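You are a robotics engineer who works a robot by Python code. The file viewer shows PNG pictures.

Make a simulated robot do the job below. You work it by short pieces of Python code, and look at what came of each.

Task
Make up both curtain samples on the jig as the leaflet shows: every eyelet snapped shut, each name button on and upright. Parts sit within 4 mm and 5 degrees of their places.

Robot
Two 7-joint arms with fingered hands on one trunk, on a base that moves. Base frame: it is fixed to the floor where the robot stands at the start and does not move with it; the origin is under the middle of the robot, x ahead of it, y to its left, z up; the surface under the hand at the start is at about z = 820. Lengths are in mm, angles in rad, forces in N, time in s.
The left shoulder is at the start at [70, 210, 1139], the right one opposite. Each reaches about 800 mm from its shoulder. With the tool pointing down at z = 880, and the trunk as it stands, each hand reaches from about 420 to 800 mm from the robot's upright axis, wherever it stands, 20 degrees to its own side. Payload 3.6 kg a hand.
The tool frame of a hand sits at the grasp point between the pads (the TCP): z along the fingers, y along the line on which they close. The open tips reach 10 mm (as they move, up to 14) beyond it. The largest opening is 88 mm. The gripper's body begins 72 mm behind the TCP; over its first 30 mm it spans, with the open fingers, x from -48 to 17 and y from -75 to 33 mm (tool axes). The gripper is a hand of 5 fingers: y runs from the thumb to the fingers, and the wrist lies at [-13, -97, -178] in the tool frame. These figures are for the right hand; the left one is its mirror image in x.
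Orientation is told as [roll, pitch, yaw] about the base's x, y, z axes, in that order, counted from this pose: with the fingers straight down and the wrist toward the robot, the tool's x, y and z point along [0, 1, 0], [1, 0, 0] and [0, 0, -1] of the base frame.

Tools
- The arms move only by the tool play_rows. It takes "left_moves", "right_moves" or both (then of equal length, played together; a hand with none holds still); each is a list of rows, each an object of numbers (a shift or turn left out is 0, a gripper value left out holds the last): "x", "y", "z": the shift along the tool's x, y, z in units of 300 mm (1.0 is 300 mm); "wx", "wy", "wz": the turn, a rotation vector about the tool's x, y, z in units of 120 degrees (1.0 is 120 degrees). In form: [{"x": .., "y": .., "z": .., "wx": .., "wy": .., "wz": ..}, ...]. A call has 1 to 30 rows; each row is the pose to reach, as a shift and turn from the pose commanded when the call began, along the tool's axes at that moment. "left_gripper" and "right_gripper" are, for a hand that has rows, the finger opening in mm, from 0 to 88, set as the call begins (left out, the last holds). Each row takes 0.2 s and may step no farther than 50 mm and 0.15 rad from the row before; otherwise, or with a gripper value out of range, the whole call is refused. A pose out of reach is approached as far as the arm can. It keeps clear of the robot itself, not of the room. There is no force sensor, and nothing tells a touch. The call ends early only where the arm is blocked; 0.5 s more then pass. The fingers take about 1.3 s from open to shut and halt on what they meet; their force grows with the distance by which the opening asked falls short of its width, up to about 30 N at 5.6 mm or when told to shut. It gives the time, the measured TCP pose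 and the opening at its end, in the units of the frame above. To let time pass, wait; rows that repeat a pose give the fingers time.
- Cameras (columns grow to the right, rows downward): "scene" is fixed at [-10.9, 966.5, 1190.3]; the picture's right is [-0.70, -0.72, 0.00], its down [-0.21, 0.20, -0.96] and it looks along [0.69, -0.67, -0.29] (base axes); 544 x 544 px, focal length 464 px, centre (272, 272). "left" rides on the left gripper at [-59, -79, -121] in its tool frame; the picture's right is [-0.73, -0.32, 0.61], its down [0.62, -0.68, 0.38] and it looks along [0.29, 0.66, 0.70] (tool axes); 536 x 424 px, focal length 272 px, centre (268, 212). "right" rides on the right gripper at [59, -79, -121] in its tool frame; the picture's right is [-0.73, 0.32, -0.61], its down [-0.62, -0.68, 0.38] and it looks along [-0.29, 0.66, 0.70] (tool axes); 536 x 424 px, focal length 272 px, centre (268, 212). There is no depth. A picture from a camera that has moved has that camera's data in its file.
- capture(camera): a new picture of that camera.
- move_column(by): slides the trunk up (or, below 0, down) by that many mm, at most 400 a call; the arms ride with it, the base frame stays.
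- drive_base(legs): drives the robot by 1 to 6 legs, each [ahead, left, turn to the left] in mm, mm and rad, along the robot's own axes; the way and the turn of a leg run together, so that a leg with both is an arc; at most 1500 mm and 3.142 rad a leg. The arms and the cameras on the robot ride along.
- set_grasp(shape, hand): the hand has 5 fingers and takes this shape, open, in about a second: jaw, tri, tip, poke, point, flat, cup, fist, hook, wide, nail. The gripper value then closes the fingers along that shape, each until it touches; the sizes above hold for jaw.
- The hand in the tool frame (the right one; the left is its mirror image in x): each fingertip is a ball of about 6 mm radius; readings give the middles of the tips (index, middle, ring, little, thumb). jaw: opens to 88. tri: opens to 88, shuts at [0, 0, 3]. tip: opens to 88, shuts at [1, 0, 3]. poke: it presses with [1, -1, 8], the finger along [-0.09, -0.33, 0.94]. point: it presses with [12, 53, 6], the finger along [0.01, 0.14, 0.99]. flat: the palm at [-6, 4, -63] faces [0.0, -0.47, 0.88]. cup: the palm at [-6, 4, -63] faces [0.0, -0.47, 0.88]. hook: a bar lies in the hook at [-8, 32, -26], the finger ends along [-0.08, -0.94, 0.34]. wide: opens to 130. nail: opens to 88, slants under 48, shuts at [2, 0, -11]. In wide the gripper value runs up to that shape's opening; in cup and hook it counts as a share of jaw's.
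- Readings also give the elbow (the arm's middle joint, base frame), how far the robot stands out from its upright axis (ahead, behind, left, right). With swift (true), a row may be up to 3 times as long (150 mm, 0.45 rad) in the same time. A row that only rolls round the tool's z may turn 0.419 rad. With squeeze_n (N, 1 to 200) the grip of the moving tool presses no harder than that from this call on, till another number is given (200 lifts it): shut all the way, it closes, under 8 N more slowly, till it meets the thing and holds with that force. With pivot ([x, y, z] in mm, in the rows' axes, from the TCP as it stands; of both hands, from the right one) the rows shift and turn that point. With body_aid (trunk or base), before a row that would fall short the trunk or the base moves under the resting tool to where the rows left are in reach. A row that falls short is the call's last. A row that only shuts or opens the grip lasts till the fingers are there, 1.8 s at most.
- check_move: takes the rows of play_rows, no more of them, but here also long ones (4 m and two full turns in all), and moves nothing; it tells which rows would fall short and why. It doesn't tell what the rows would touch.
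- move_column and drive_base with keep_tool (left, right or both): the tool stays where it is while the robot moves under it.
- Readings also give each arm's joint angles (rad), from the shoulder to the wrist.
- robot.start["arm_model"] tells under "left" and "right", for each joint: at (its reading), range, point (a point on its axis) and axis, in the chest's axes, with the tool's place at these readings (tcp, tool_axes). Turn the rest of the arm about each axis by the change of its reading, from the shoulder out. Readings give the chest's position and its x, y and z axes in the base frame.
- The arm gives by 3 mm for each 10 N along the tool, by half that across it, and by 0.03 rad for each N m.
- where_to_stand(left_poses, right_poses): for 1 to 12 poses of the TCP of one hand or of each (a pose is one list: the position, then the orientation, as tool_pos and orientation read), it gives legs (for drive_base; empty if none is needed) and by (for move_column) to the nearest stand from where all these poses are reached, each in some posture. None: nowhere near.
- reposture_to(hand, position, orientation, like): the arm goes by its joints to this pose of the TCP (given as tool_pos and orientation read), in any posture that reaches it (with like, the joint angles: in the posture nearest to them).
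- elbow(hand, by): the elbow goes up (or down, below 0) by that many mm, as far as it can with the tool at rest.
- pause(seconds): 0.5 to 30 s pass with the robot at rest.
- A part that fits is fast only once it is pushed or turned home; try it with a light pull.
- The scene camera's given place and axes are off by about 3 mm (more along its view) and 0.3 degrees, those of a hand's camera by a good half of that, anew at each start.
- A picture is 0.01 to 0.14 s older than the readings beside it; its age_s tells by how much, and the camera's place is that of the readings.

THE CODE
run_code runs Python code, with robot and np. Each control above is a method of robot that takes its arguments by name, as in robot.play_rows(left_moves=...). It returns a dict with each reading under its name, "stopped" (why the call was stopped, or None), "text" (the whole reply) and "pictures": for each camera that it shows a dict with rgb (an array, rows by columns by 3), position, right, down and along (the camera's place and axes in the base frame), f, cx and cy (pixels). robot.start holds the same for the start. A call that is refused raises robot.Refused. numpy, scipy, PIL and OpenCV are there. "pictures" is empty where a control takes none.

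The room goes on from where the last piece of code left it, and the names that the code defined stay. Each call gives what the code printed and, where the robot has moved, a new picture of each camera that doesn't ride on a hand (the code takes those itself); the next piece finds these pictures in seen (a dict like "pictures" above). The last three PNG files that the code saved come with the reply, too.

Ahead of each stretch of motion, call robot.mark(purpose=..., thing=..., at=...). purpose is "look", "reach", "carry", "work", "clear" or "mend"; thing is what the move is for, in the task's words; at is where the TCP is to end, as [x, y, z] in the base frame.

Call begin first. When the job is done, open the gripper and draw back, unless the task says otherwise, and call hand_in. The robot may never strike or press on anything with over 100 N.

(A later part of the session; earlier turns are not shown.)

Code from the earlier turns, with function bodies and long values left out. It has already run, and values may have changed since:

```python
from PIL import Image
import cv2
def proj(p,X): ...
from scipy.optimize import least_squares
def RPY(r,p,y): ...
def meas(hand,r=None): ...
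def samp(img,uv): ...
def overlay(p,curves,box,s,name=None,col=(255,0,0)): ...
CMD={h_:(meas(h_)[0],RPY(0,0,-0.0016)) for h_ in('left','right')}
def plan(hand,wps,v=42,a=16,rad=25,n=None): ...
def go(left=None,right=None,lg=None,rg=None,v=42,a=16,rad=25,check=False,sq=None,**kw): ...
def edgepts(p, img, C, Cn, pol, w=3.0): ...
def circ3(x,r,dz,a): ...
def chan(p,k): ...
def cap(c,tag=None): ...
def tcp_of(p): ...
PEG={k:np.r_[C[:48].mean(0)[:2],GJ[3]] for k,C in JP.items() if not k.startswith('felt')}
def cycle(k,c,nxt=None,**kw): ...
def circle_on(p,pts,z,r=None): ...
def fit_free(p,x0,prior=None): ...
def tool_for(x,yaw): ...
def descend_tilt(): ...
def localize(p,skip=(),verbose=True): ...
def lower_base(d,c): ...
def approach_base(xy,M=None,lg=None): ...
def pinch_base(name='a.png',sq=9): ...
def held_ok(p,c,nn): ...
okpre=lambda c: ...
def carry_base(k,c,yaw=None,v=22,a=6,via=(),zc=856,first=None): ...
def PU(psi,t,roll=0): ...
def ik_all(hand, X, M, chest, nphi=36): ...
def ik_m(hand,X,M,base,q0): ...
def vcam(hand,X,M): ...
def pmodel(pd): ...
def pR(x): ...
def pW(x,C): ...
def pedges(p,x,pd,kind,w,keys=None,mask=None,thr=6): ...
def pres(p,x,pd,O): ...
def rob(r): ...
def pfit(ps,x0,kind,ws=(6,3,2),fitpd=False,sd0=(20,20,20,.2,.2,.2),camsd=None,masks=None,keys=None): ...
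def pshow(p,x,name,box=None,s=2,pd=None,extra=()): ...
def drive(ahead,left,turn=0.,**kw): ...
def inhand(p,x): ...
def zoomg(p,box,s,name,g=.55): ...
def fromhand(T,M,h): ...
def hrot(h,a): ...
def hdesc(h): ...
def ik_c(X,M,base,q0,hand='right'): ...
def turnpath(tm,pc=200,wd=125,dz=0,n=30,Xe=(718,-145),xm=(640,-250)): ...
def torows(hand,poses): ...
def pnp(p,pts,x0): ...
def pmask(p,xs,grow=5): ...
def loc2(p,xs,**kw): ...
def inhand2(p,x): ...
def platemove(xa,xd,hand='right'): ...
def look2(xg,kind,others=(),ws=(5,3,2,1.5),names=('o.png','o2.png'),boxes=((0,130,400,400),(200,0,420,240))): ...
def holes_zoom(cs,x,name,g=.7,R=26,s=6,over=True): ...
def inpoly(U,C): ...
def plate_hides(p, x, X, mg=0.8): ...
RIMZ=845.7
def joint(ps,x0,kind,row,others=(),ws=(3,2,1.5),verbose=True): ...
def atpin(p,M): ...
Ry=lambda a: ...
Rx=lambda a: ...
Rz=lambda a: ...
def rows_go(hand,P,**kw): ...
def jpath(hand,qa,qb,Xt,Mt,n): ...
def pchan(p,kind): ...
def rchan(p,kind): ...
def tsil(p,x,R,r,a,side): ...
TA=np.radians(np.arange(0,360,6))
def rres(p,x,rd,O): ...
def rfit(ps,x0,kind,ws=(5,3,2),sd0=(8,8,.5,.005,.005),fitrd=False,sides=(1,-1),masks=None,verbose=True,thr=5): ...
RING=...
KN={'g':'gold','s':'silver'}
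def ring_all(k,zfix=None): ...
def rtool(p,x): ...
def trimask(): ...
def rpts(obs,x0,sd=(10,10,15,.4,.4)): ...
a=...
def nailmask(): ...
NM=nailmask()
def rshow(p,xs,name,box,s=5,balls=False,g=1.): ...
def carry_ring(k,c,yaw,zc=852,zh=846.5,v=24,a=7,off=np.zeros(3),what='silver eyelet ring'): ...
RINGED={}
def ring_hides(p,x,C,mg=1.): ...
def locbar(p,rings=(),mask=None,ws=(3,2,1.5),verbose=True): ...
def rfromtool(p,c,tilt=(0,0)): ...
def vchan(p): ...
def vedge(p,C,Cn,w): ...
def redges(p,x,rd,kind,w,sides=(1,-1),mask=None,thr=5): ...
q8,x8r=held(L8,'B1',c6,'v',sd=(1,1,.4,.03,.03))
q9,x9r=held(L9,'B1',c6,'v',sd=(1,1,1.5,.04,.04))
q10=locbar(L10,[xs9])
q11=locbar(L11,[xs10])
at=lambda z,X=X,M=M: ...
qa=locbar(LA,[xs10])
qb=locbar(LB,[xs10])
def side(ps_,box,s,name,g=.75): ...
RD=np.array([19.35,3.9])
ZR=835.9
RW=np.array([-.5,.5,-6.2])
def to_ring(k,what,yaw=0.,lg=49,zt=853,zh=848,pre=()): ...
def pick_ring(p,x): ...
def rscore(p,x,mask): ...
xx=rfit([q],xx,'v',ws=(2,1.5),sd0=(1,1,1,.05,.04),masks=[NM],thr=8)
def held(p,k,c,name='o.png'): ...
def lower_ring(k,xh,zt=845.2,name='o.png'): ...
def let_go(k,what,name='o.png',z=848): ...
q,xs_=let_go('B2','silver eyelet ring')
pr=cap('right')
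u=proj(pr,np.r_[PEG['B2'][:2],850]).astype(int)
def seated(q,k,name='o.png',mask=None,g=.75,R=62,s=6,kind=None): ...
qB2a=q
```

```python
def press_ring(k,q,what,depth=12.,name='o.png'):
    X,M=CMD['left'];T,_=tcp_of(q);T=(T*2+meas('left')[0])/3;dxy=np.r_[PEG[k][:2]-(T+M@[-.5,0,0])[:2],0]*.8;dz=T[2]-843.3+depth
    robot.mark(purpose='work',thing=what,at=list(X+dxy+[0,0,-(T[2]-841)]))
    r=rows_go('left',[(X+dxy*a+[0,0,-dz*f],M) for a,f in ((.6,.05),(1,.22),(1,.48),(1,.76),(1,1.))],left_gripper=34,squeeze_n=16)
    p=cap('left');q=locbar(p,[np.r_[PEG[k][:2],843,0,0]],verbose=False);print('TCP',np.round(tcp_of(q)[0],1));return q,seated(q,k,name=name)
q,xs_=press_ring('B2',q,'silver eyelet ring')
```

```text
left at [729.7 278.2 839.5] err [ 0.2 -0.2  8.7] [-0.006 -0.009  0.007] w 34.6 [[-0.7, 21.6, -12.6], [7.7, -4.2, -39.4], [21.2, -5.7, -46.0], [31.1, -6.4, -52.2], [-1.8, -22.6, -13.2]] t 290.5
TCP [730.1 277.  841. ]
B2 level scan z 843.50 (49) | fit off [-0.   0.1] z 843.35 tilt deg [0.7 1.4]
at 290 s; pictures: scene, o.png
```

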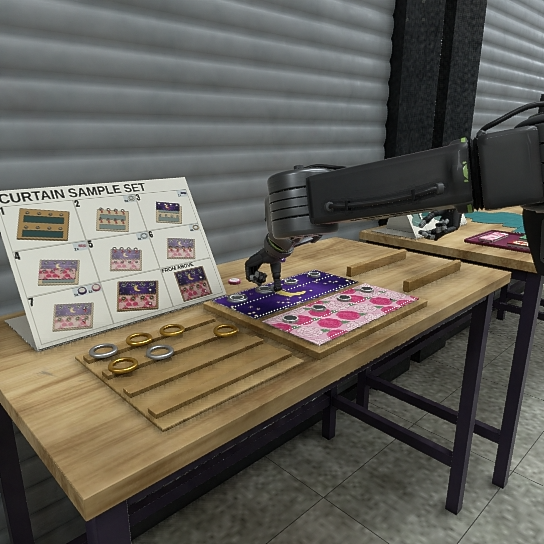

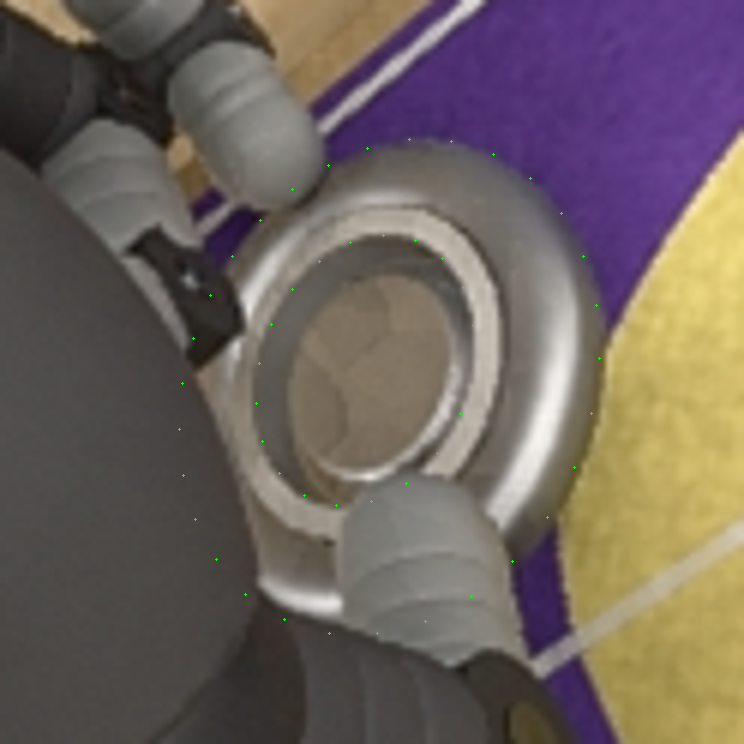

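```python
SM=np.zeros((424,536),np.uint8)
cv2.fillPoly(SM,[np.array([(0,190),(150,145),(200,145),(235,175),(266,208),(270,232),(256,240),(243,234),(254,252),(246,266),(256,305),(268,305),(272,282),(295,280),(305,300),(312,335),(310,372),(270,375),(170,320),(110,424),(0,424)])],1)
def own(q,k,mask=SM,verbose=True,zs=np.arange(841,847.1,.25)):
    a=np.radians(np.arange(0,360,4));c=np.r_[PEG[k][:2],RIMZ,0,0];z=np.r_[c[:2],12.65];vchan(q);chan(q,'white')
    for w in(3,2,1.5):
        cc=np.r_[z[:2],c[2:]];C=circ3(cc,z[2],0,a);u=proj(q,C);ok=mask[u[:,1].astype(int).clip(0,423),u[:,0].astype(int).clip(0,535)]==0
        e,nn,st=edgepts(q,chan(q,'white'),C,circ3(cc,z[2]+.5,0,a),1,w);ok&=st>10
        z=least_squares(lambda z:np.r_[rob(((proj(q,circ3(np.r_[z[:2],c[2:]],z[2],0,a[ok]))-e[ok])*nn[ok]).sum(1)/.5),(z[2]-12.65)/.2],z).x
    def sc_(zz):
        x=np.r_[z[:2],zz,0,0];C,n=tsil(q,x,*RD,TA,1);u=proj(q,C);ok=mask[u[:,1].astype(int).clip(0,423),u[:,0].astype(int).clip(0,535)]==0
        t=np.roll(u,-1,0)-np.roll(u,1,0);nn=np.stack([t[:,1],-t[:,0]],1);nn/=np.linalg.norm(nn,axis=1)[:,None]
        return np.minimum(np.sqrt(sum((samp(c_,u+.8*nn)-samp(c_,u-.8*nn))**2 for c_ in vchan(q))),60)[ok].mean()
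    z0=max(zs,key=sc_)
    x=rfit([q],np.r_[z[:2],z0,0,0],'v',ws=(2,1.5),sd0=(.01,.01,3,.001,.001),sides=(1,),masks=[mask],thr=8,verbose=False)
    x2=rfit([q],x,'v',ws=(2,1.5),sd0=(.3,.3,3,.03,.03),sides=(1,),masks=[mask],thr=8,verbose=False)
    if verbose:print(k,'rim off',np.round(z[:2]-c[:2],2),'r %.2f n %d'%(z[2],ok.sum()),'| ring below rim %.2f'%(RIMZ-x[2]),'| free: %.2f'%(RIMZ-x2[2]),np.round(x2[:2]-z[:2],2),np.round(np.degrees(x2[3:]),1))
    return RIMZ-x[2]
qB2b=q
for qq in (q9,q10,q11,qa,qb):own(qq,'B1')
for qq in (qB2a,qB2b):own(qq,'B2')
def cmpr(L,name,R=50,s=5):
    ims=[]
    for q,k in L:
        c=proj(q,np.r_[PEG[k][:2],RIMZ]).round().astype(int);ims.append(cv2.resize((255*(q['rgb']/255.)**.75).astype(np.uint8)[c[1]-R:c[1]+R,c[0]-R:c[0]+R],None,fx=s,fy=s,interpolation=cv2.INTER_CUBIC))
    Image.fromarray(np.vstack([np.hstack(ims[i:i+2]) for i in range(0,len(ims),2)])).save(name)
cmpr([(q10,'B1'),(q11,'B1'),(qB2a,'B2'),(qB2b,'B2')],'o.png',s=6)
```

```text
B1 rim off [ 0.14 -0.12] r 12.84 n 90 | ring below rim 3.17 | free: 3.40 [-0.14  0.09] [-1.1 -0.5]
B1 rim off [ 0.12 -0.1 ] r 12.83 n 71 | ring below rim 3.16 | free: 2.97 [-0.08 -0.19] [ 0.2 -0.3]
B1 rim off [ 0.14 -0.1 ] r 12.83 n 82 | ring below rim 3.65 | free: 3.31 [ 0.07 -0.07] [ 0.1 -1.6]
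B1 rim off [ 0.08 -0.06] r 12.84 n 85 | ring below rim 3.59 | free: 2.94 [-0.15 -0.1 ] [ 0.5 -1.4]
B1 rim off [0.4  0.11] r 12.95 n 90 | ring below rim 4.02 | free: 3.20 [ 0.03 -0.24] [ 0.5 -1.7]
B2 rim off [0.05 0.2 ] r 12.84 n 73 | ring below rim 2.59 | free: 2.51 [0.08 0.08] [-0.2  0.8]
B2 rim off [0.12 0.2 ] r 12.83 n 82 | ring below rim 2.72 | free: 2.59 [0.03 0.  ] [0.6 1.1]
at 290 s; pictures: o.png
```

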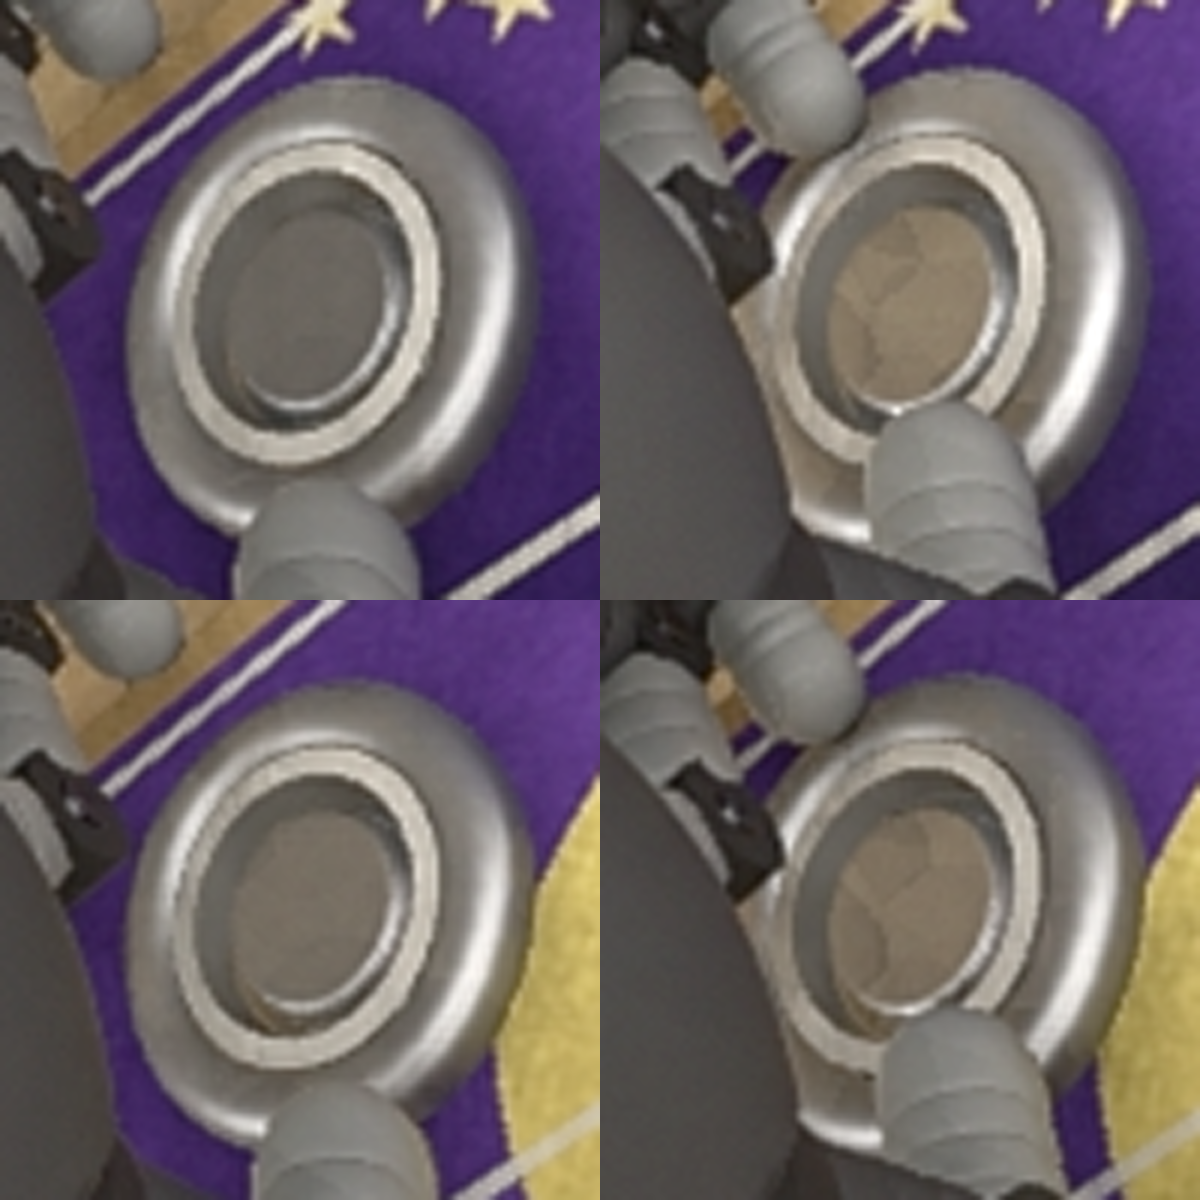

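```python
def prof_res(q,k,mask=SM):
    a=np.radians(np.arange(0,360,4));c=np.r_[PEG[k][:2],RIMZ,0,0];z=np.r_[c[:2],12.83]
    for w in(3,2,1.5):
        cc=np.r_[z[:2],c[2:]];C=circ3(cc,z[2],0,a);u=proj(q,C);ok=mask[u[:,1].astype(int),u[:,0].astype(int)]==0
        e,nn,st=edgepts(q,chan(q,'white'),C,circ3(cc,z[2]+.5,0,a),1,w);ok&=st>10
        z=least_squares(lambda z:np.r_[rob(((proj(q,circ3(np.r_[z[:2],c[2:]],z[2],0,a[ok]))-e[ok])*nn[ok]).sum(1)/.5),(z[2]-12.83)/.1],z).x
    x=np.r_[z[:2],842.8,0,0];C,n=tsil(q,x,*RD,a,1);u=proj(q,C);ok=mask[u[:,1].astype(int),u[:,0].astype(int)]==0
    A=q['rgb'].astype(float);ch=A[...,1]-.5*(A[...,0]+A[...,2]);e,nn,st=edgepts(q,ch,C,C+.3*n,-1,3)
    out=np.stack([samp(A[...,i],e+2.5*nn) for i in range(3)],1);ok&=(out[:,2]>1.6*out[:,1])&(st>3)
    return np.degrees(a),np.where(ok,((e-u)*nn).sum(1),np.nan),((proj(q,C+[0,0,-1])-u)*nn).sum(1)
import matplotlib;matplotlib.use('Agg');import matplotlib.pyplot as plt
fig,ax=plt.subplots(figsize=(12,6))
for qq,k,l in ((q9,'B1','B1 pinch push'),(q10,'B1','B1 free'),(q11,'B1','B1 pressed'),(qa,'B1','B1 after'),(qB2a,'B2','B2 free'),(qB2b,'B2','B2 pressed')):
    a,r_,j=prof_res(qq,k);ax.plot(a,r_,'.-',label=l)
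ax.plot(a,j,'k--',label='1 mm lower');ax.legend();ax.grid();fig.savefig('o.png')
```

```text
Traceback (most recent call last):
  File "code154", line 11, in <module>
    import matplotlib;matplotlib.use('Agg');import matplotlib.pyplot as plt
    ^^^^^^^^^^^^^^^^^
ModuleNotFoundError: No module named 'matplotlib'
at 290 s; pictures: none, as the robot has not moved
```

```python
import warnings;warnings.filterwarnings('ignore')
def rtab(L):
    print(' '*14,' '.join('%5d'%a for a in range(0,360,20)))
    for qq,k,l in L:
        a,r_,j=prof_res(qq,k);print('%-14s'%l,' '.join('%5.1f'%v for v in np.nanmedian(r_.reshape(18,5),1)))
    print('%-14s'%'1 mm lower',' '.join('%5.1f'%v for v in j.reshape(18,5).mean(1)))
rtab(((q9,'B1','B1 pinch push'),(q10,'B1','B1 free'),(q11,'B1','B1 pressed'),(qa,'B1','B1 after'),(qB2a,'B2','B2 free'),(qB2b,'B2','B2 pressed')))
```

```text
0    20    40    60    80   100   120   140   160   180   200   220   240   260   280   300   320   340
B1 pinch push    nan   nan   nan   nan   nan   nan   0.0   0.2   nan   0.7   1.0   0.4   0.0  -0.1  -0.2   0.3   1.9   2.1
B1 free         -0.2  -0.2  -0.2  -0.3  -0.3   0.0  -0.3   nan   nan   0.6   0.5   0.7   0.5   0.6   0.1   0.1   0.3   0.0
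B1 pressed       nan   0.2   nan   nan   nan   nan   nan   nan   nan   nan   1.0   0.9   0.6   0.4  -0.1   0.1   0.1  -0.1
B1 after         nan   0.1   nan   nan   nan   nan   0.3   0.2   nan   nan   0.9   0.9   0.8   0.4   0.1   0.0   0.2   nan
B2 free          0.2   0.4   0.3   0.1   0.2   0.0  -0.2   nan   nan  -0.1  -0.2   nan   0.0  -0.1  -0.3  -0.1   0.1   0.1
B2 pressed       0.1   0.1   nan   nan   nan   nan   nan   nan   nan   nan   nan   nan   0.8   0.4  -0.2  -0.3  -0.4   nan
1 mm lower      -1.1  -1.2  -1.2  -1.1  -1.0  -0.8  -0.3   0.2   0.7   1.0   1.1   1.1   0.9   0.6   0.2  -0.3  -0.7  -1.0
at 290 s; pictures: none, as the robot has not moved
```

```python
def to_ring(k,what,yaw=0.,lg=49,zt=853,zh=848):
    X,M=CMD['left'];M2=RPY(0,0,yaw);tg=np.r_[RING[k][:2]-(M2@RW)[:2]+[1.,0],zh]
    robot.mark(purpose='reach',thing=what,at=[tg[0],tg[1],830])
    P=[(np.r_[X[:2],837],M)]+[];CMD0=CMD['left'];CMD['left']=P[0]
    P+=plan('left',[(np.r_[X[:2],zt+3],M),(np.r_[tg[:2],zt+4],M2),(tg,M2)],v=44,a=13,rad=9);CMD['left']=CMD0
    r=rows_go('left',P,left_gripper=lg)
    p=cap('left');x=rfit([p],np.r_[RING[k][:2],ZR,0,0],KN[k[0]],ws=(8,5,3),sd0=(4,4,.7,.005,.005),masks=[NM],verbose=False)
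    x=rfit([p],x,'v',ws=(2,1.5),sd0=(2,2,.7,.005,.005),masks=[NM],thr=6);print('in tool',rtool(p,x));rshow(p,[x],'a.png',(200,180,360,350),4)
    return p,x
RINGED['B2']=np.r_[PEG['B2'][:2],842.6,0,0]
RW=np.array([-.8,.5,-6.5])
p,x=to_ring('s3','silver eyelet ring')
c=pick_ring(p,x)
if c is not None:
    r=carry_ring('B3',c,-.15,v=28,a=8,off=np.array([-1,0,0]));q,xh=held(cap('left'),'B3',c)
```

```text
left at [629.9 614.6 847.3] err [-1.4 -0.3 -0.7] [-0.002 -0.002  0.007] w 48.7 [[-0.5, 30.3, -10.4], [7.7, -4.2, -39.4], [21.2, -5.7, -46.0], [31.1, -6.4, -52.2], [-0.2, -31.1, -11.4]] t 294.4
v [630.241 614.077 835.652  -0.002   0.002] rd  sd [0.288 0.179 0.433 0.005 0.005] [(80, 0.24)]
in tool (array([-0.7, -0.4, 11.8]), array([0.1, 0.3]))
left at [629.5 614.6 829.5] err [-0.9 -0.4 -0.2] [-0.001 -0.002  0.009] w 48.7 [[-0.5, 30.3, -10.4], [7.7, -4.2, -39.4], [21.2, -5.7, -46.0], [31.1, -6.4, -52.2], [-0.2, -31.1, -11.4]] t 295.6
before [-0.5  0.9 -6.5] [-0.4  1.1]
left w 41.6 [[-2.0, 26.9, -10.5], [7.4, -2.4, -45.5], [20.6, -6.0, -51.2], [29.9, -6.4, -56.7], [-0.5, -26.9, -11.4]] [629.5, 614.4, 829.4] t 296.9
held [-0.5  1.6 -6.7] [-0.9  1.7]
left n 20 at [728.5 194.3 845.6] err [ 0.6  0.4 -0.9] [-0.007 -0.003  0.012] w 41.2 t 302.0
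TCP [729.9 192.4 846.9] score 30 in tool (array([-0.4,  1.5, -5.4]), array([ 2.6, -2.4])) offset from barrel [ 0.99 -1.34] z 852.3
at 302 s; pictures: scene, a.png, b.png, o.png
```

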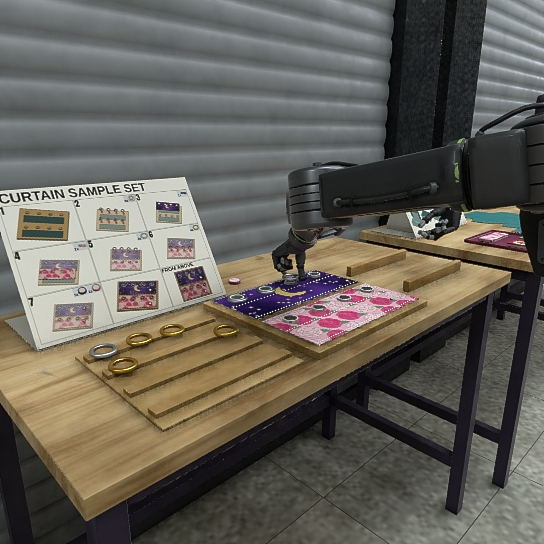

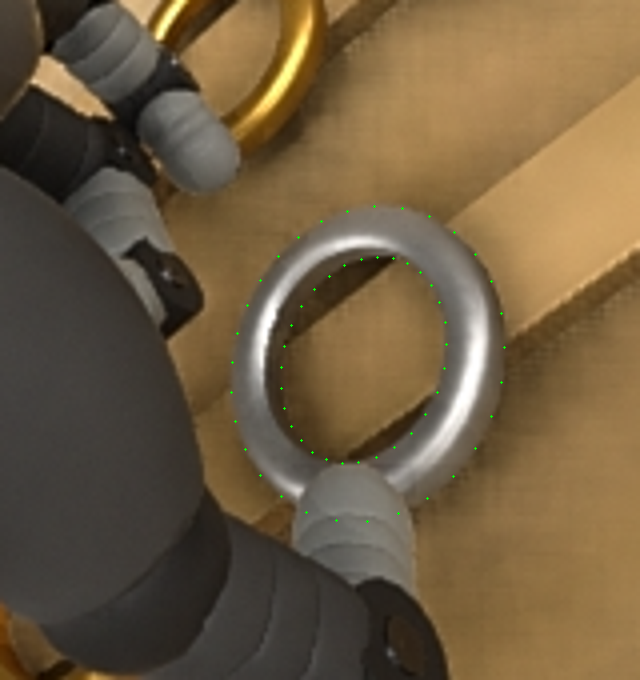

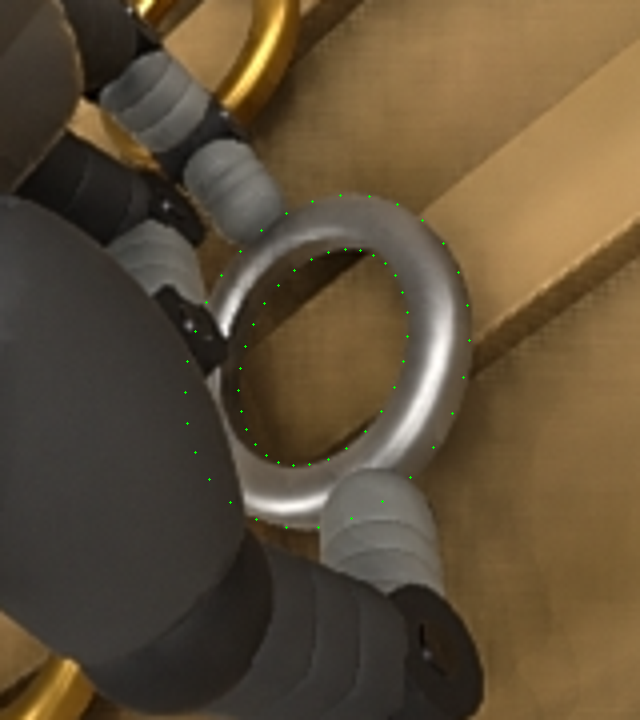

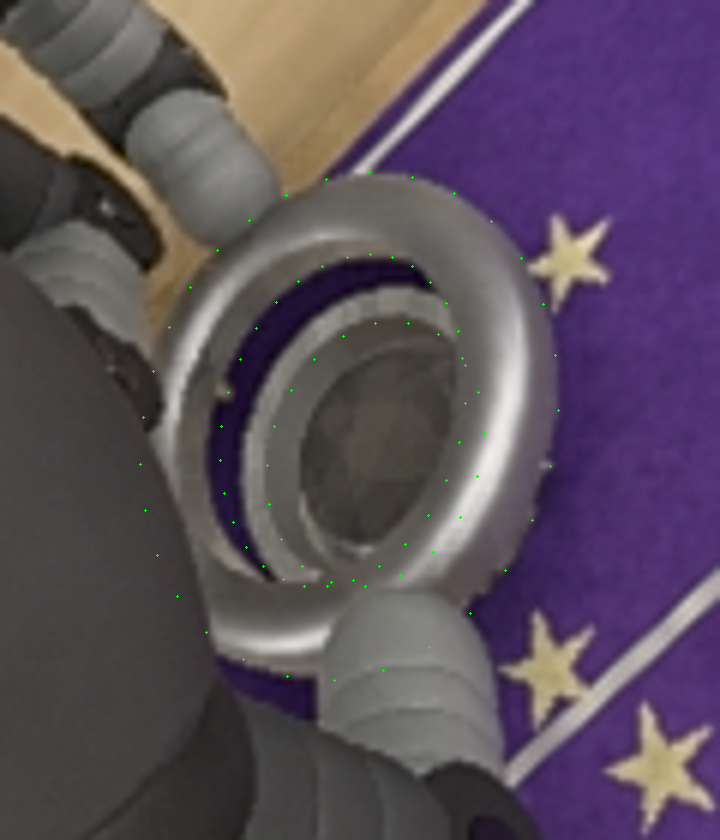

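```python
xh[2]=853.4;xh[:2]-=[.2,.2]
q,xs_=lower_ring('B3',xh,845.2,None)
if np.abs(xs_[:2]-PEG['B3'][:2]).max()<1 and xs_[2]<847.6:
    qf,xs_=let_go('B3','silver eyelet ring',None)
    if xs_[2]<844.5:
        qp,xs_=press_ring('B3',qf,'silver eyelet ring',name=None)
        own(qf,'B3');own(qp,'B3');rtab(((q10,'B1','B1 free'),(qf,'B3','B3 free'),(q11,'B1','B1 pressed'),(qp,'B3','B3 pressed')))
        cmpr([(q,'B3'),(qf,'B3'),(qp,'B3'),(q11,'B1')],'o.png',s=5)
```

```text
left at [728.7 194.8 837.6] err [ 1.6 -0.7 -0.7] [-0.007 -0.003  0.014] w 41.2 [[-2.0, 26.9, -10.5], [6.4, -1.2, -49.0], [21.0, -4.1, -54.9], [31.1, -4.7, -59.0], [-0.2, -26.2, -10.9]] t 303.5
TCP [729.4 195.2 838.6]
B3 level scan z 846.00 (42) | fit off [-0.2  0.5] z 845.97 tilt deg [-0.1  0.1]
left at [728.7 195.5 847.6] err [ 1.6  0.  -0.4] [-0.007 -0.003  0.014] w 47.4 [[-1.2, 29.2, -10.8], [7.3, -3.0, -39.1], [21.0, -5.9, -46.5], [31.3, -7.3, -53.0], [0.5, -31.2, -10.5]] t 305.5
TCP [730.1 194.9 848.3]
B3 level scan z 843.00 (45) | fit off [-0.2  0.5] z 842.90 tilt deg [0.1 0.8]
left at [729.  192.8 839.4] err [ 1.2 -1.5  8.2] [-0.007 -0.004  0.014] w 33.7 [[-0.8, 21.6, -12.0], [7.3, -3.0, -39.1], [21.0, -5.9, -46.5], [30.8, -6.4, -52.3], [-0.7, -23.0, -12.1]] t 307.2
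TCP [730.5 193.4 840.5]
B3 level scan z 843.00 (51) | fit off [-0.   0.2] z 842.82 tilt deg [-0.   0.3]
B3 rim off [0.09 0.33] r 12.76 n 74 | ring below rim 3.03 | free: 3.04 [-0.15  0.36] [-0.   0.3]
B3 rim off [0.08 0.36] r 12.78 n 82 | ring below rim 3.07 | free: 3.06 [ 0.02 -0.  ] [-0.  -0.3]
                   0    20    40    60    80   100   120   140   160   180   200   220   240   260   280   300   320   340
B1 free         -0.2  -0.2  -0.2  -0.3  -0.3   0.0  -0.3   nan   nan   0.6   0.5   0.7   0.5   0.6   0.1   0.1   0.3   0.0
B3 free         -0.5   nan  -0.2   0.0   0.5   0.6   nan   nan   nan   0.5   0.3   0.1  -0.1  -0.4  -1.1  -0.8  -0.8  -0.7
B1 pressed       nan   0.2   nan   nan   nan   nan   nan   nan   nan   nan   1.0   0.9   0.6   0.4  -0.1   0.1   0.1  -0.1
B3 pressed      -0.2   nan   nan   nan   nan   nan   nan   nan   nan   0.6   0.7   0.5   0.4   0.3  -0.4  -0.2  -0.5   nan
1 mm lower      -1.2  -1.2  -1.2  -1.1  -0.9  -0.6  -0.1   0.4   0.8   1.0   1.1   1.0   0.8   0.4  -0.1  -0.5  -0.9  -1.1
at 307 s; pictures: scene, o.png
```

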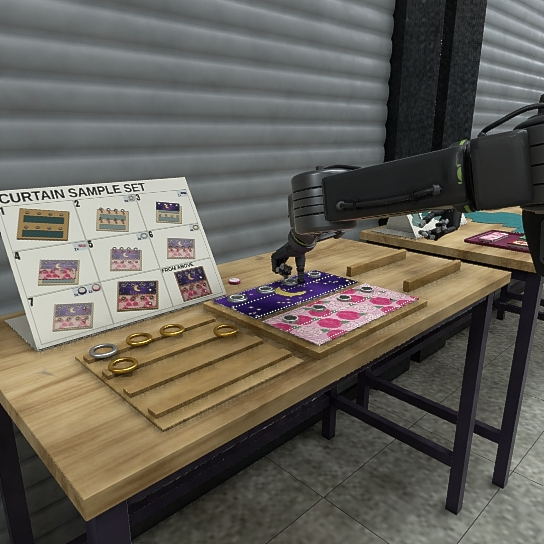

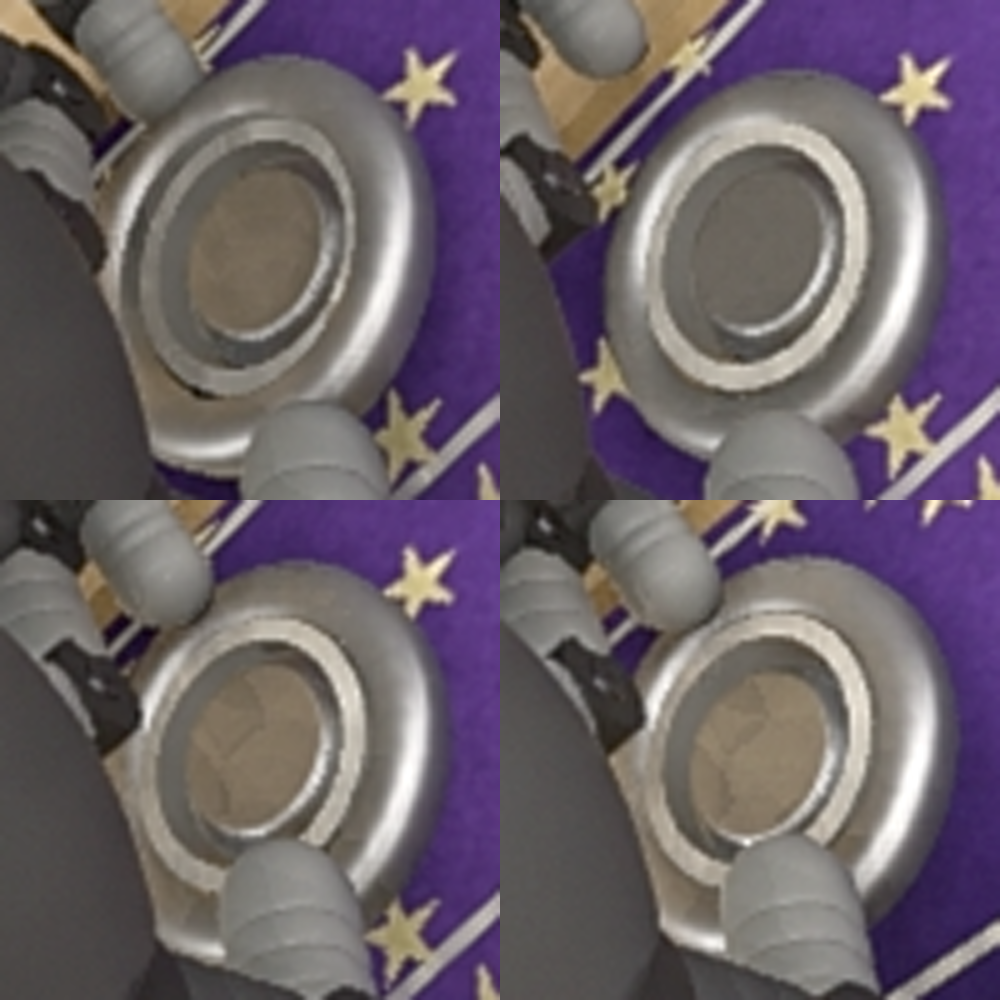

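```python
RINGED['B3']=np.r_[PEG['B3'][:2],842.6,0,0]
def held(p,k,c,name='o.png'):
    vchan(p);T,M=tcp_of(p);C=[]
    for ro in np.radians(np.arange(-12,13,4)):
      for pi_ in np.radians((-3,0,3,6,9)):
        for dx in(-1.,0,1.):
            for dz in(-.7,0,.7,1.4):
                x=rfromtool(p,c+[dx,0,dz],(M@[pi_,ro,0])[:2]);C.append((rscore(p,x,NM),x,c+[dx,0,dz]))
    C.sort(key=lambda t:-t[0]);C=C[:4]+[(0,rfromtool(p,c),c)]
    q=locbar(p,[C[0][1]],verbose=False);R_=[]
    for s_,x,cc in C:
        x=rfit([q],rfromtool(q,cc,x[3:]),'v',ws=(2.5,2,1.5),sd0=(1,1,.5,.05,.04),masks=[NM],thr=8,verbose=False)
        R_.append((rscore(q,x,NM)-1.0*abs(rtool(q,x)[0][2]-c[2]),x))
    x=max(R_,key=lambda t:t[0])[1]
    print('TCP',np.round(tcp_of(q)[0],1),'scores',[round(t[0]) for t in R_],'in tool',rtool(q,x),'offset from barrel',np.round(x[:2]-PEG[k][:2],2),'z %.1f'%x[2])
    if name:
        Cs=[tsil(q,x,*RD,TA[::2],s_)[0] for s_ in(1,-1)]+[circ3(np.r_[PEG[k][:2],RIMZ,0,0],12.8,0,TA[::3])]
        qq=dict(q);qq['rgb']=(255*(q['rgb']/255.)**.75).astype(np.uint8);overlay(qq,Cs,(215,190,335,330),6,name,(0,255,0))
    return q,x
r=go(left=[(np.array([729,193,856.]),CMD['left'][1]),(np.array([701,681,856.]),RPY(0,0,0.)),(np.array([701,681,829.]),RPY(0,0,0.)),(np.array([701,681,852.]),RPY(0,0,0.)),(np.array([730,108,852.]),RPY(0,0,-.3)),(np.array([730,108,830.]),RPY(0,0,-.3))],v=80,a=80,check=True)
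if 'every row' in r['text']:
    p,x=to_ring('s4','silver eyelet ring')
    c=pick_ring(p,x)
    if c is not None:
        r=carry_ring('B4',c,-.3,v=30,a=8,off=np.array([-1.2,.5,0]));q,xh=held(cap('left'),'B4',c)
```

```text
every row is in reach
left fingertips at the last pose, as now bent (base frame): [[752.0, 101.0, 842.0], [731.0, 116.0, 870.0], [732.0, 130.0, 876.0], [734.0, 140.0, 882.0], [710.0, 114.0, 843.0]]
left at [700.2 681.1 847.8] err [-1.5 -0.4 -0.2] [-0.001 -0.004  0.007] w 49.8 [[0.4, 30.9, -9.8], [7.3, -3.0, -39.1], [21.0, -5.9, -46.5], [30.8, -6.4, -52.3], [-0.5, -31.7, -10.3]] t 311.6
v [699.334 679.987 835.883  -0.002  -0.   ] rd  sd [0.301 0.182 0.448 0.005 0.005] [(86, 0.3)]
in tool (array([-1.3, -0.5, 12.6]), array([0.2, 0.1]))
left at [698.7 681.7 827.2] err [-2.1  0.7 -1.7] [-0.001 -0.002  0.007] w 49.8 [[0.4, 30.9, -9.8], [7.3, -3.0, -39.1], [21.0, -5.9, -46.5], [30.8, -6.4, -52.3], [-0.1, -30.4, -9.8]] t 312.9
before [-0.7  1.3 -7. ] [0.1 0.8]
left w 41.0 [[-1.2, 27.1, -10.5], [7.1, -3.2, -45.6], [21.3, -5.1, -51.3], [30.4, -6.3, -56.5], [-0.2, -27.7, -10.7]] [698.7, 681.6, 827.1] t 314.3
held [-1.7  2.  -7. ] [1.  0.6]
left n 24 at [730.1 113.1 846.2] err [ 2.1  2.2 -0.3] [-0.004 -0.004  0.01 ] w 40.8 t 320.4
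TCP [731.9 111.4 846.1] scores [29, 28, 29, 27, 28] in tool (array([-2.7,  0.8, -6.1]), array([-0.8, -5.1])) offset from barrel [1.3  0.48] z 852.2
at 320 s; pictures: scene, a.png, b.png, o.png
```

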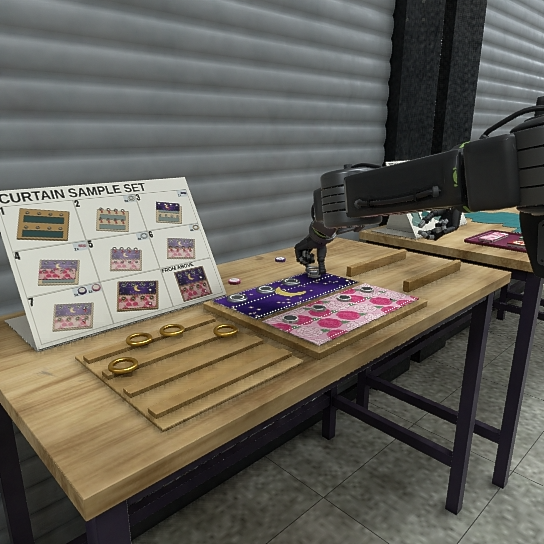

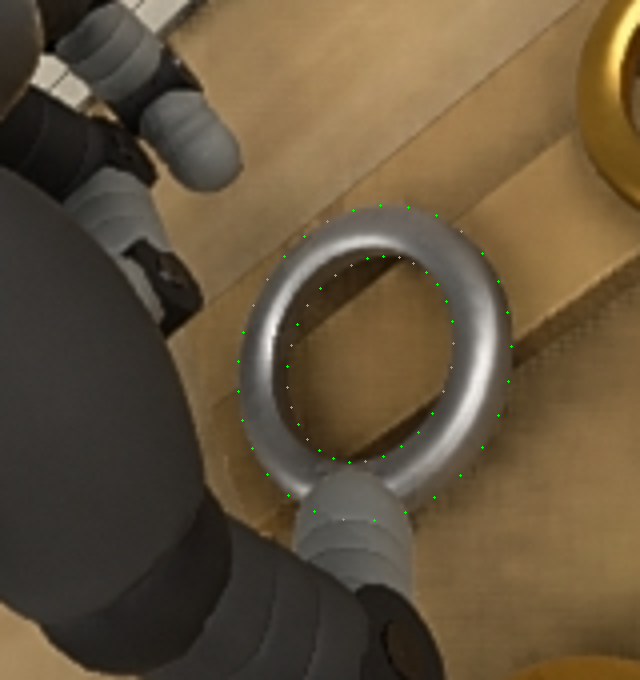

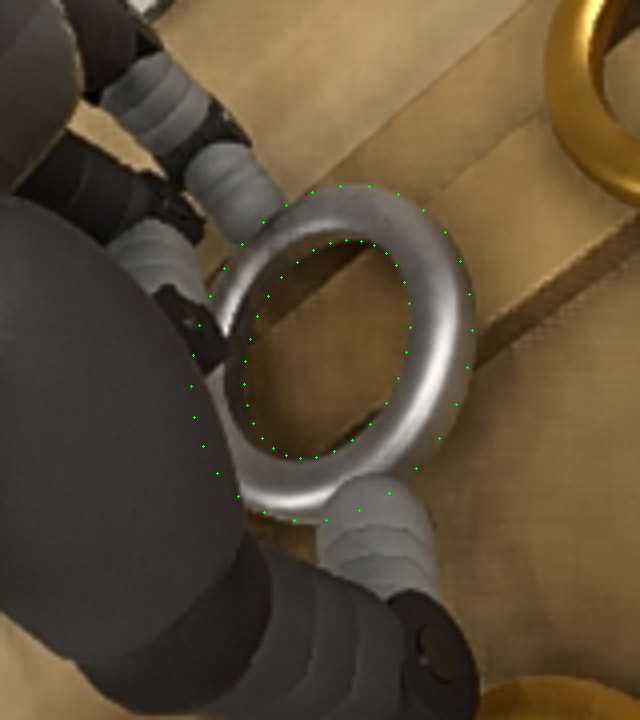

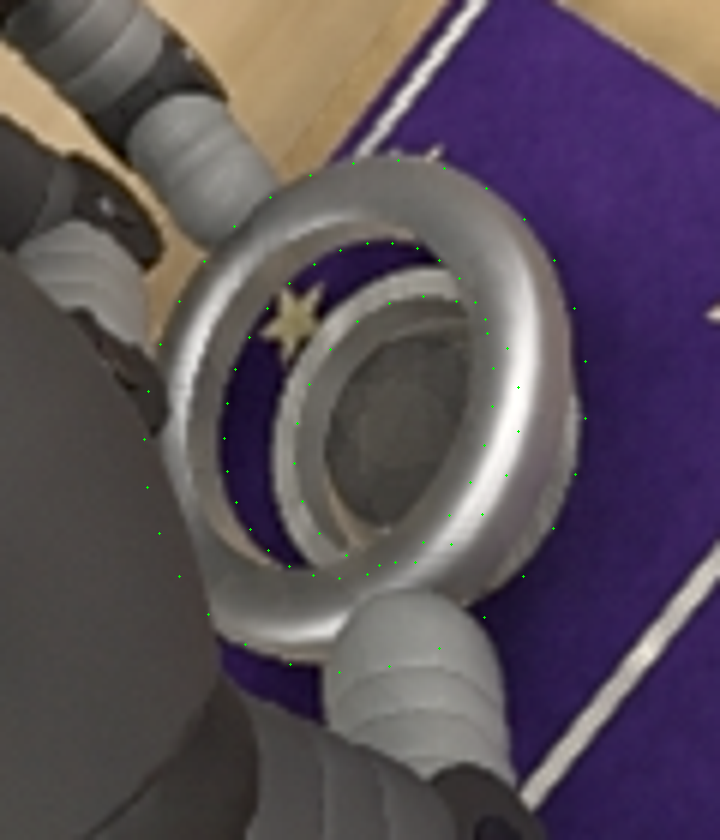

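```python
o_=np.array([(275,192),(330,163),(390,153),(450,168),(510,210),(555,270),(570,350),(562,440),(530,520),(480,580),(300,660),(240,648),(175,315),(205,262)])/6+[215,190]
i_=np.array([(435,258),(390,242),(340,252),(290,285),(250,335),(225,400),(222,480),(245,540),(300,567),(380,535),(440,460),(470,380),(470,310)])/6+[215,190]
xx=rpts([(q,o_,1),(q,i_,-1)],rfromtool(q,c),sd=(2,2,.7,.1,.05));print(xx,rtool(q,xx),xx[:2]-PEG['B4'][:2])
rshow(q,[xx],'o.png',(215,190,335,330),6,g=.75);
```

```text
[732.179 108.423 854.064   0.023   0.031] (array([-2.8,  1.2, -8. ]), array([-0.7,  2.3])) [1.573 0.273]
at 320 s; pictures: o.png
```

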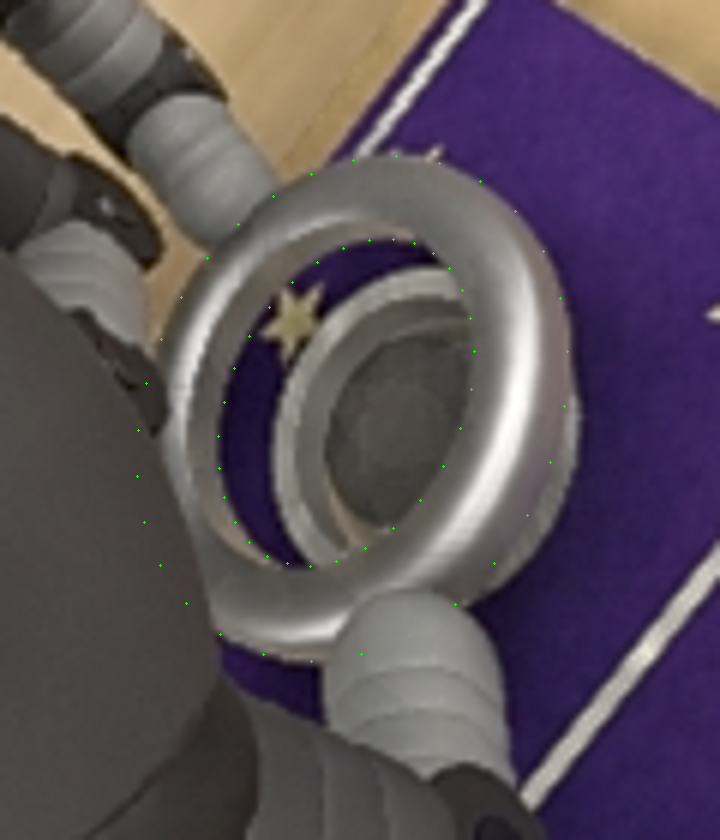

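```python
def finish_ring(k,xh,what):
    q,xs_=lower_ring(k,xh,845.2,None)
    if not(np.abs(xs_[:2]-PEG[k][:2]).max()<1 and xs_[2]<847.6):cmpr([(q,k),(q,k)],'o.png');return False
    qf,xs_=let_go(k,what,None)
    if xs_[2]>844.6:cmpr([(q,k),(qf,k)],'o.png');return False
    qp,xs_=press_ring(k,qf,what,name=None)
    own(qf,k);own(qp,k);PRESS[k]=(q,qf,qp);RINGED[k]=np.r_[PEG[k][:2],842.6,0,0]
    cmpr([(q,k),(qf,k),(qp,k),(q11,'B1')],'o.png',s=5);return True
PRESS={'B3':(None,qf,qp),'B2':(None,qB2a,qB2b),'B1':(q8,q10,q11)}
xx[:3]+=[.45,.1,-.4]
print(finish_ring('B4',xx,'silver eyelet ring'))
```

```text
left at [728.1 111.3 838.7] err [2.1 0.8 0.7] [-0.003 -0.003  0.007] w 41.0 [[-1.1, 25.9, -10.7], [6.7, -2.1, -48.7], [21.1, -4.1, -55.5], [30.9, -5.2, -58.9], [-1.7, -27.0, -11.3]] t 321.6
TCP [729.7 111.5 838.2]
B4 level scan z 844.50 (49) | fit off [-0.1 -0.5] z 845.25 tilt deg [-0.1 -1.8]
left at [729.1 110.5 846.7] err [ 3.1  0.  -1.3] [-0.003 -0.003  0.007] w 47.6 [[-0.4, 29.3, -12.1], [7.4, -2.6, -39.4], [20.4, -5.5, -46.9], [30.3, -6.8, -52.1], [-0.1, -29.6, -11.3]] t 323.6
TCP [729.7 111.2 847.8]
B4 level scan z 841.00 (57) | fit off [-0.2 -0. ] z 841.27 tilt deg [ 0.7 -0.9]
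left at [729.8 108.2 839.7] err [ 2.8 -0.4  7.9] [-0.004 -0.006  0.009] w 34.4 [[-1.6, 21.2, -12.1], [7.9, -3.3, -40.3], [20.4, -5.5, -46.9], [30.3, -6.8, -52.1], [-1.5, -21.4, -12.7]] t 325.3
TCP [731.3 109.1 839.9]
B4 level scan z 842.50 (54) | fit off [ 0.1 -0. ] z 842.30 tilt deg [ 0.2 -0.8]
B4 rim off [-0.09 -0.01] r 12.72 n 81 | ring below rim 4.36 | free: 4.27 [-0.21 -0.04] [ 0.6 -0.8]
B4 rim off [-0.01 -0.06] r 12.72 n 80 | ring below rim 3.46 | free: 3.52 [ 0.11 -0.01] [-0.  -0.6]
True
at 325 s; pictures: scene, o.png
```

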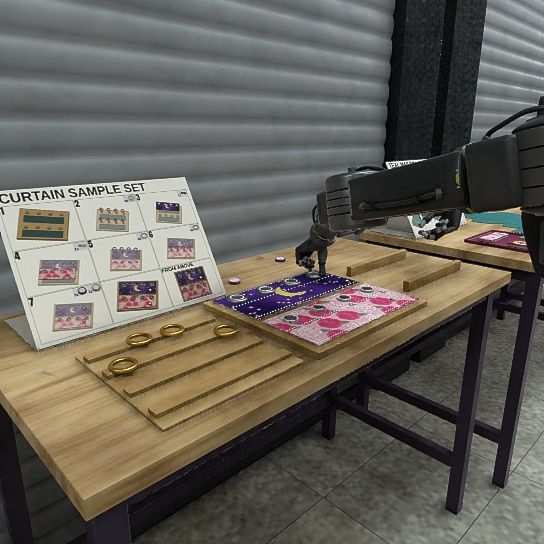

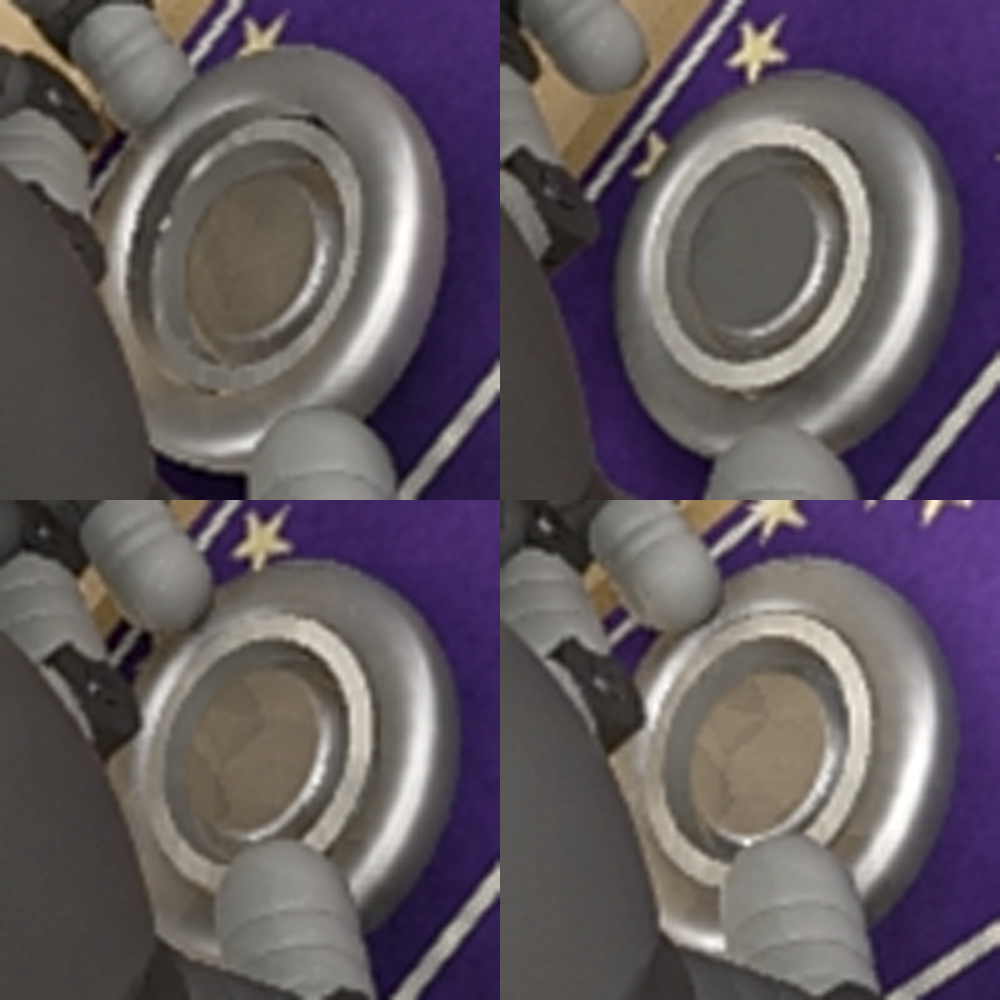

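```python
RW=np.array([-.6,.5,-6.5]);G='gold eyelet ring'
p,x=to_ring('g1',G)
c=pick_ring(p,x)
if c is not None:
    r=carry_ring('F1',c,0.,v=28,a=8,off=np.array([0,0,0]),what=G);q,xh=held(cap('left'),'F1',c)
```

```text
left at [622.6 478.3 847.9] err [-2.4 -0.2 -0.1] [ 0.    -0.003  0.006] w 49.5 [[0.1, 30.4, -10.3], [7.9, -3.3, -40.3], [20.4, -5.5, -46.9], [30.3, -6.8, -52.1], [0.4, -31.2, -10.4]] t 329.3
v [624.253 477.881 835.43    0.     -0.002] rd  sd [0.291 0.179 0.433 0.005 0.005] [(91, 0.36)]
in tool (array([ 0.4,  0.3, 12.8]), array([0.1, 0.1]))
left at [623.5 478.6 828.4] err [-1.4 -0.9 -0.3] [ 0.    -0.003  0.006] w 49.5 [[0.1, 30.4, -10.3], [7.9, -3.3, -40.3], [20.4, -5.5, -46.9], [30.3, -6.8, -52.1], [0.4, -31.2, -10.4]] t 330.6
before [ 0.5  1.5 -6.2] [-0.9  1.6]
left w 41.1 [[-0.4, 26.5, -10.5], [8.3, -3.1, -45.7], [21.1, -6.2, -51.0], [30.0, -6.9, -56.0], [-0.1, -27.5, -10.7]] [623.4, 478.7, 828.3] t 331.9
held [-0.1  1.5 -6.7] [ 0.6 -0.7]
left n 9 at [567.8 362.2 846.4] err [-0.4 -0.8 -0.1] [-0.002 -0.     0.007] w 41.2 t 334.4
TCP [569.3 360.9 847.2] scores [43, 43, 43, 43, 43] in tool (array([ 0.2,  1.6, -7. ]), array([-1.1, -1. ])) offset from barrel [ 1.18 -1.76] z 854.2
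at 334 s; pictures: scene, a.png, b.png, o.png
```

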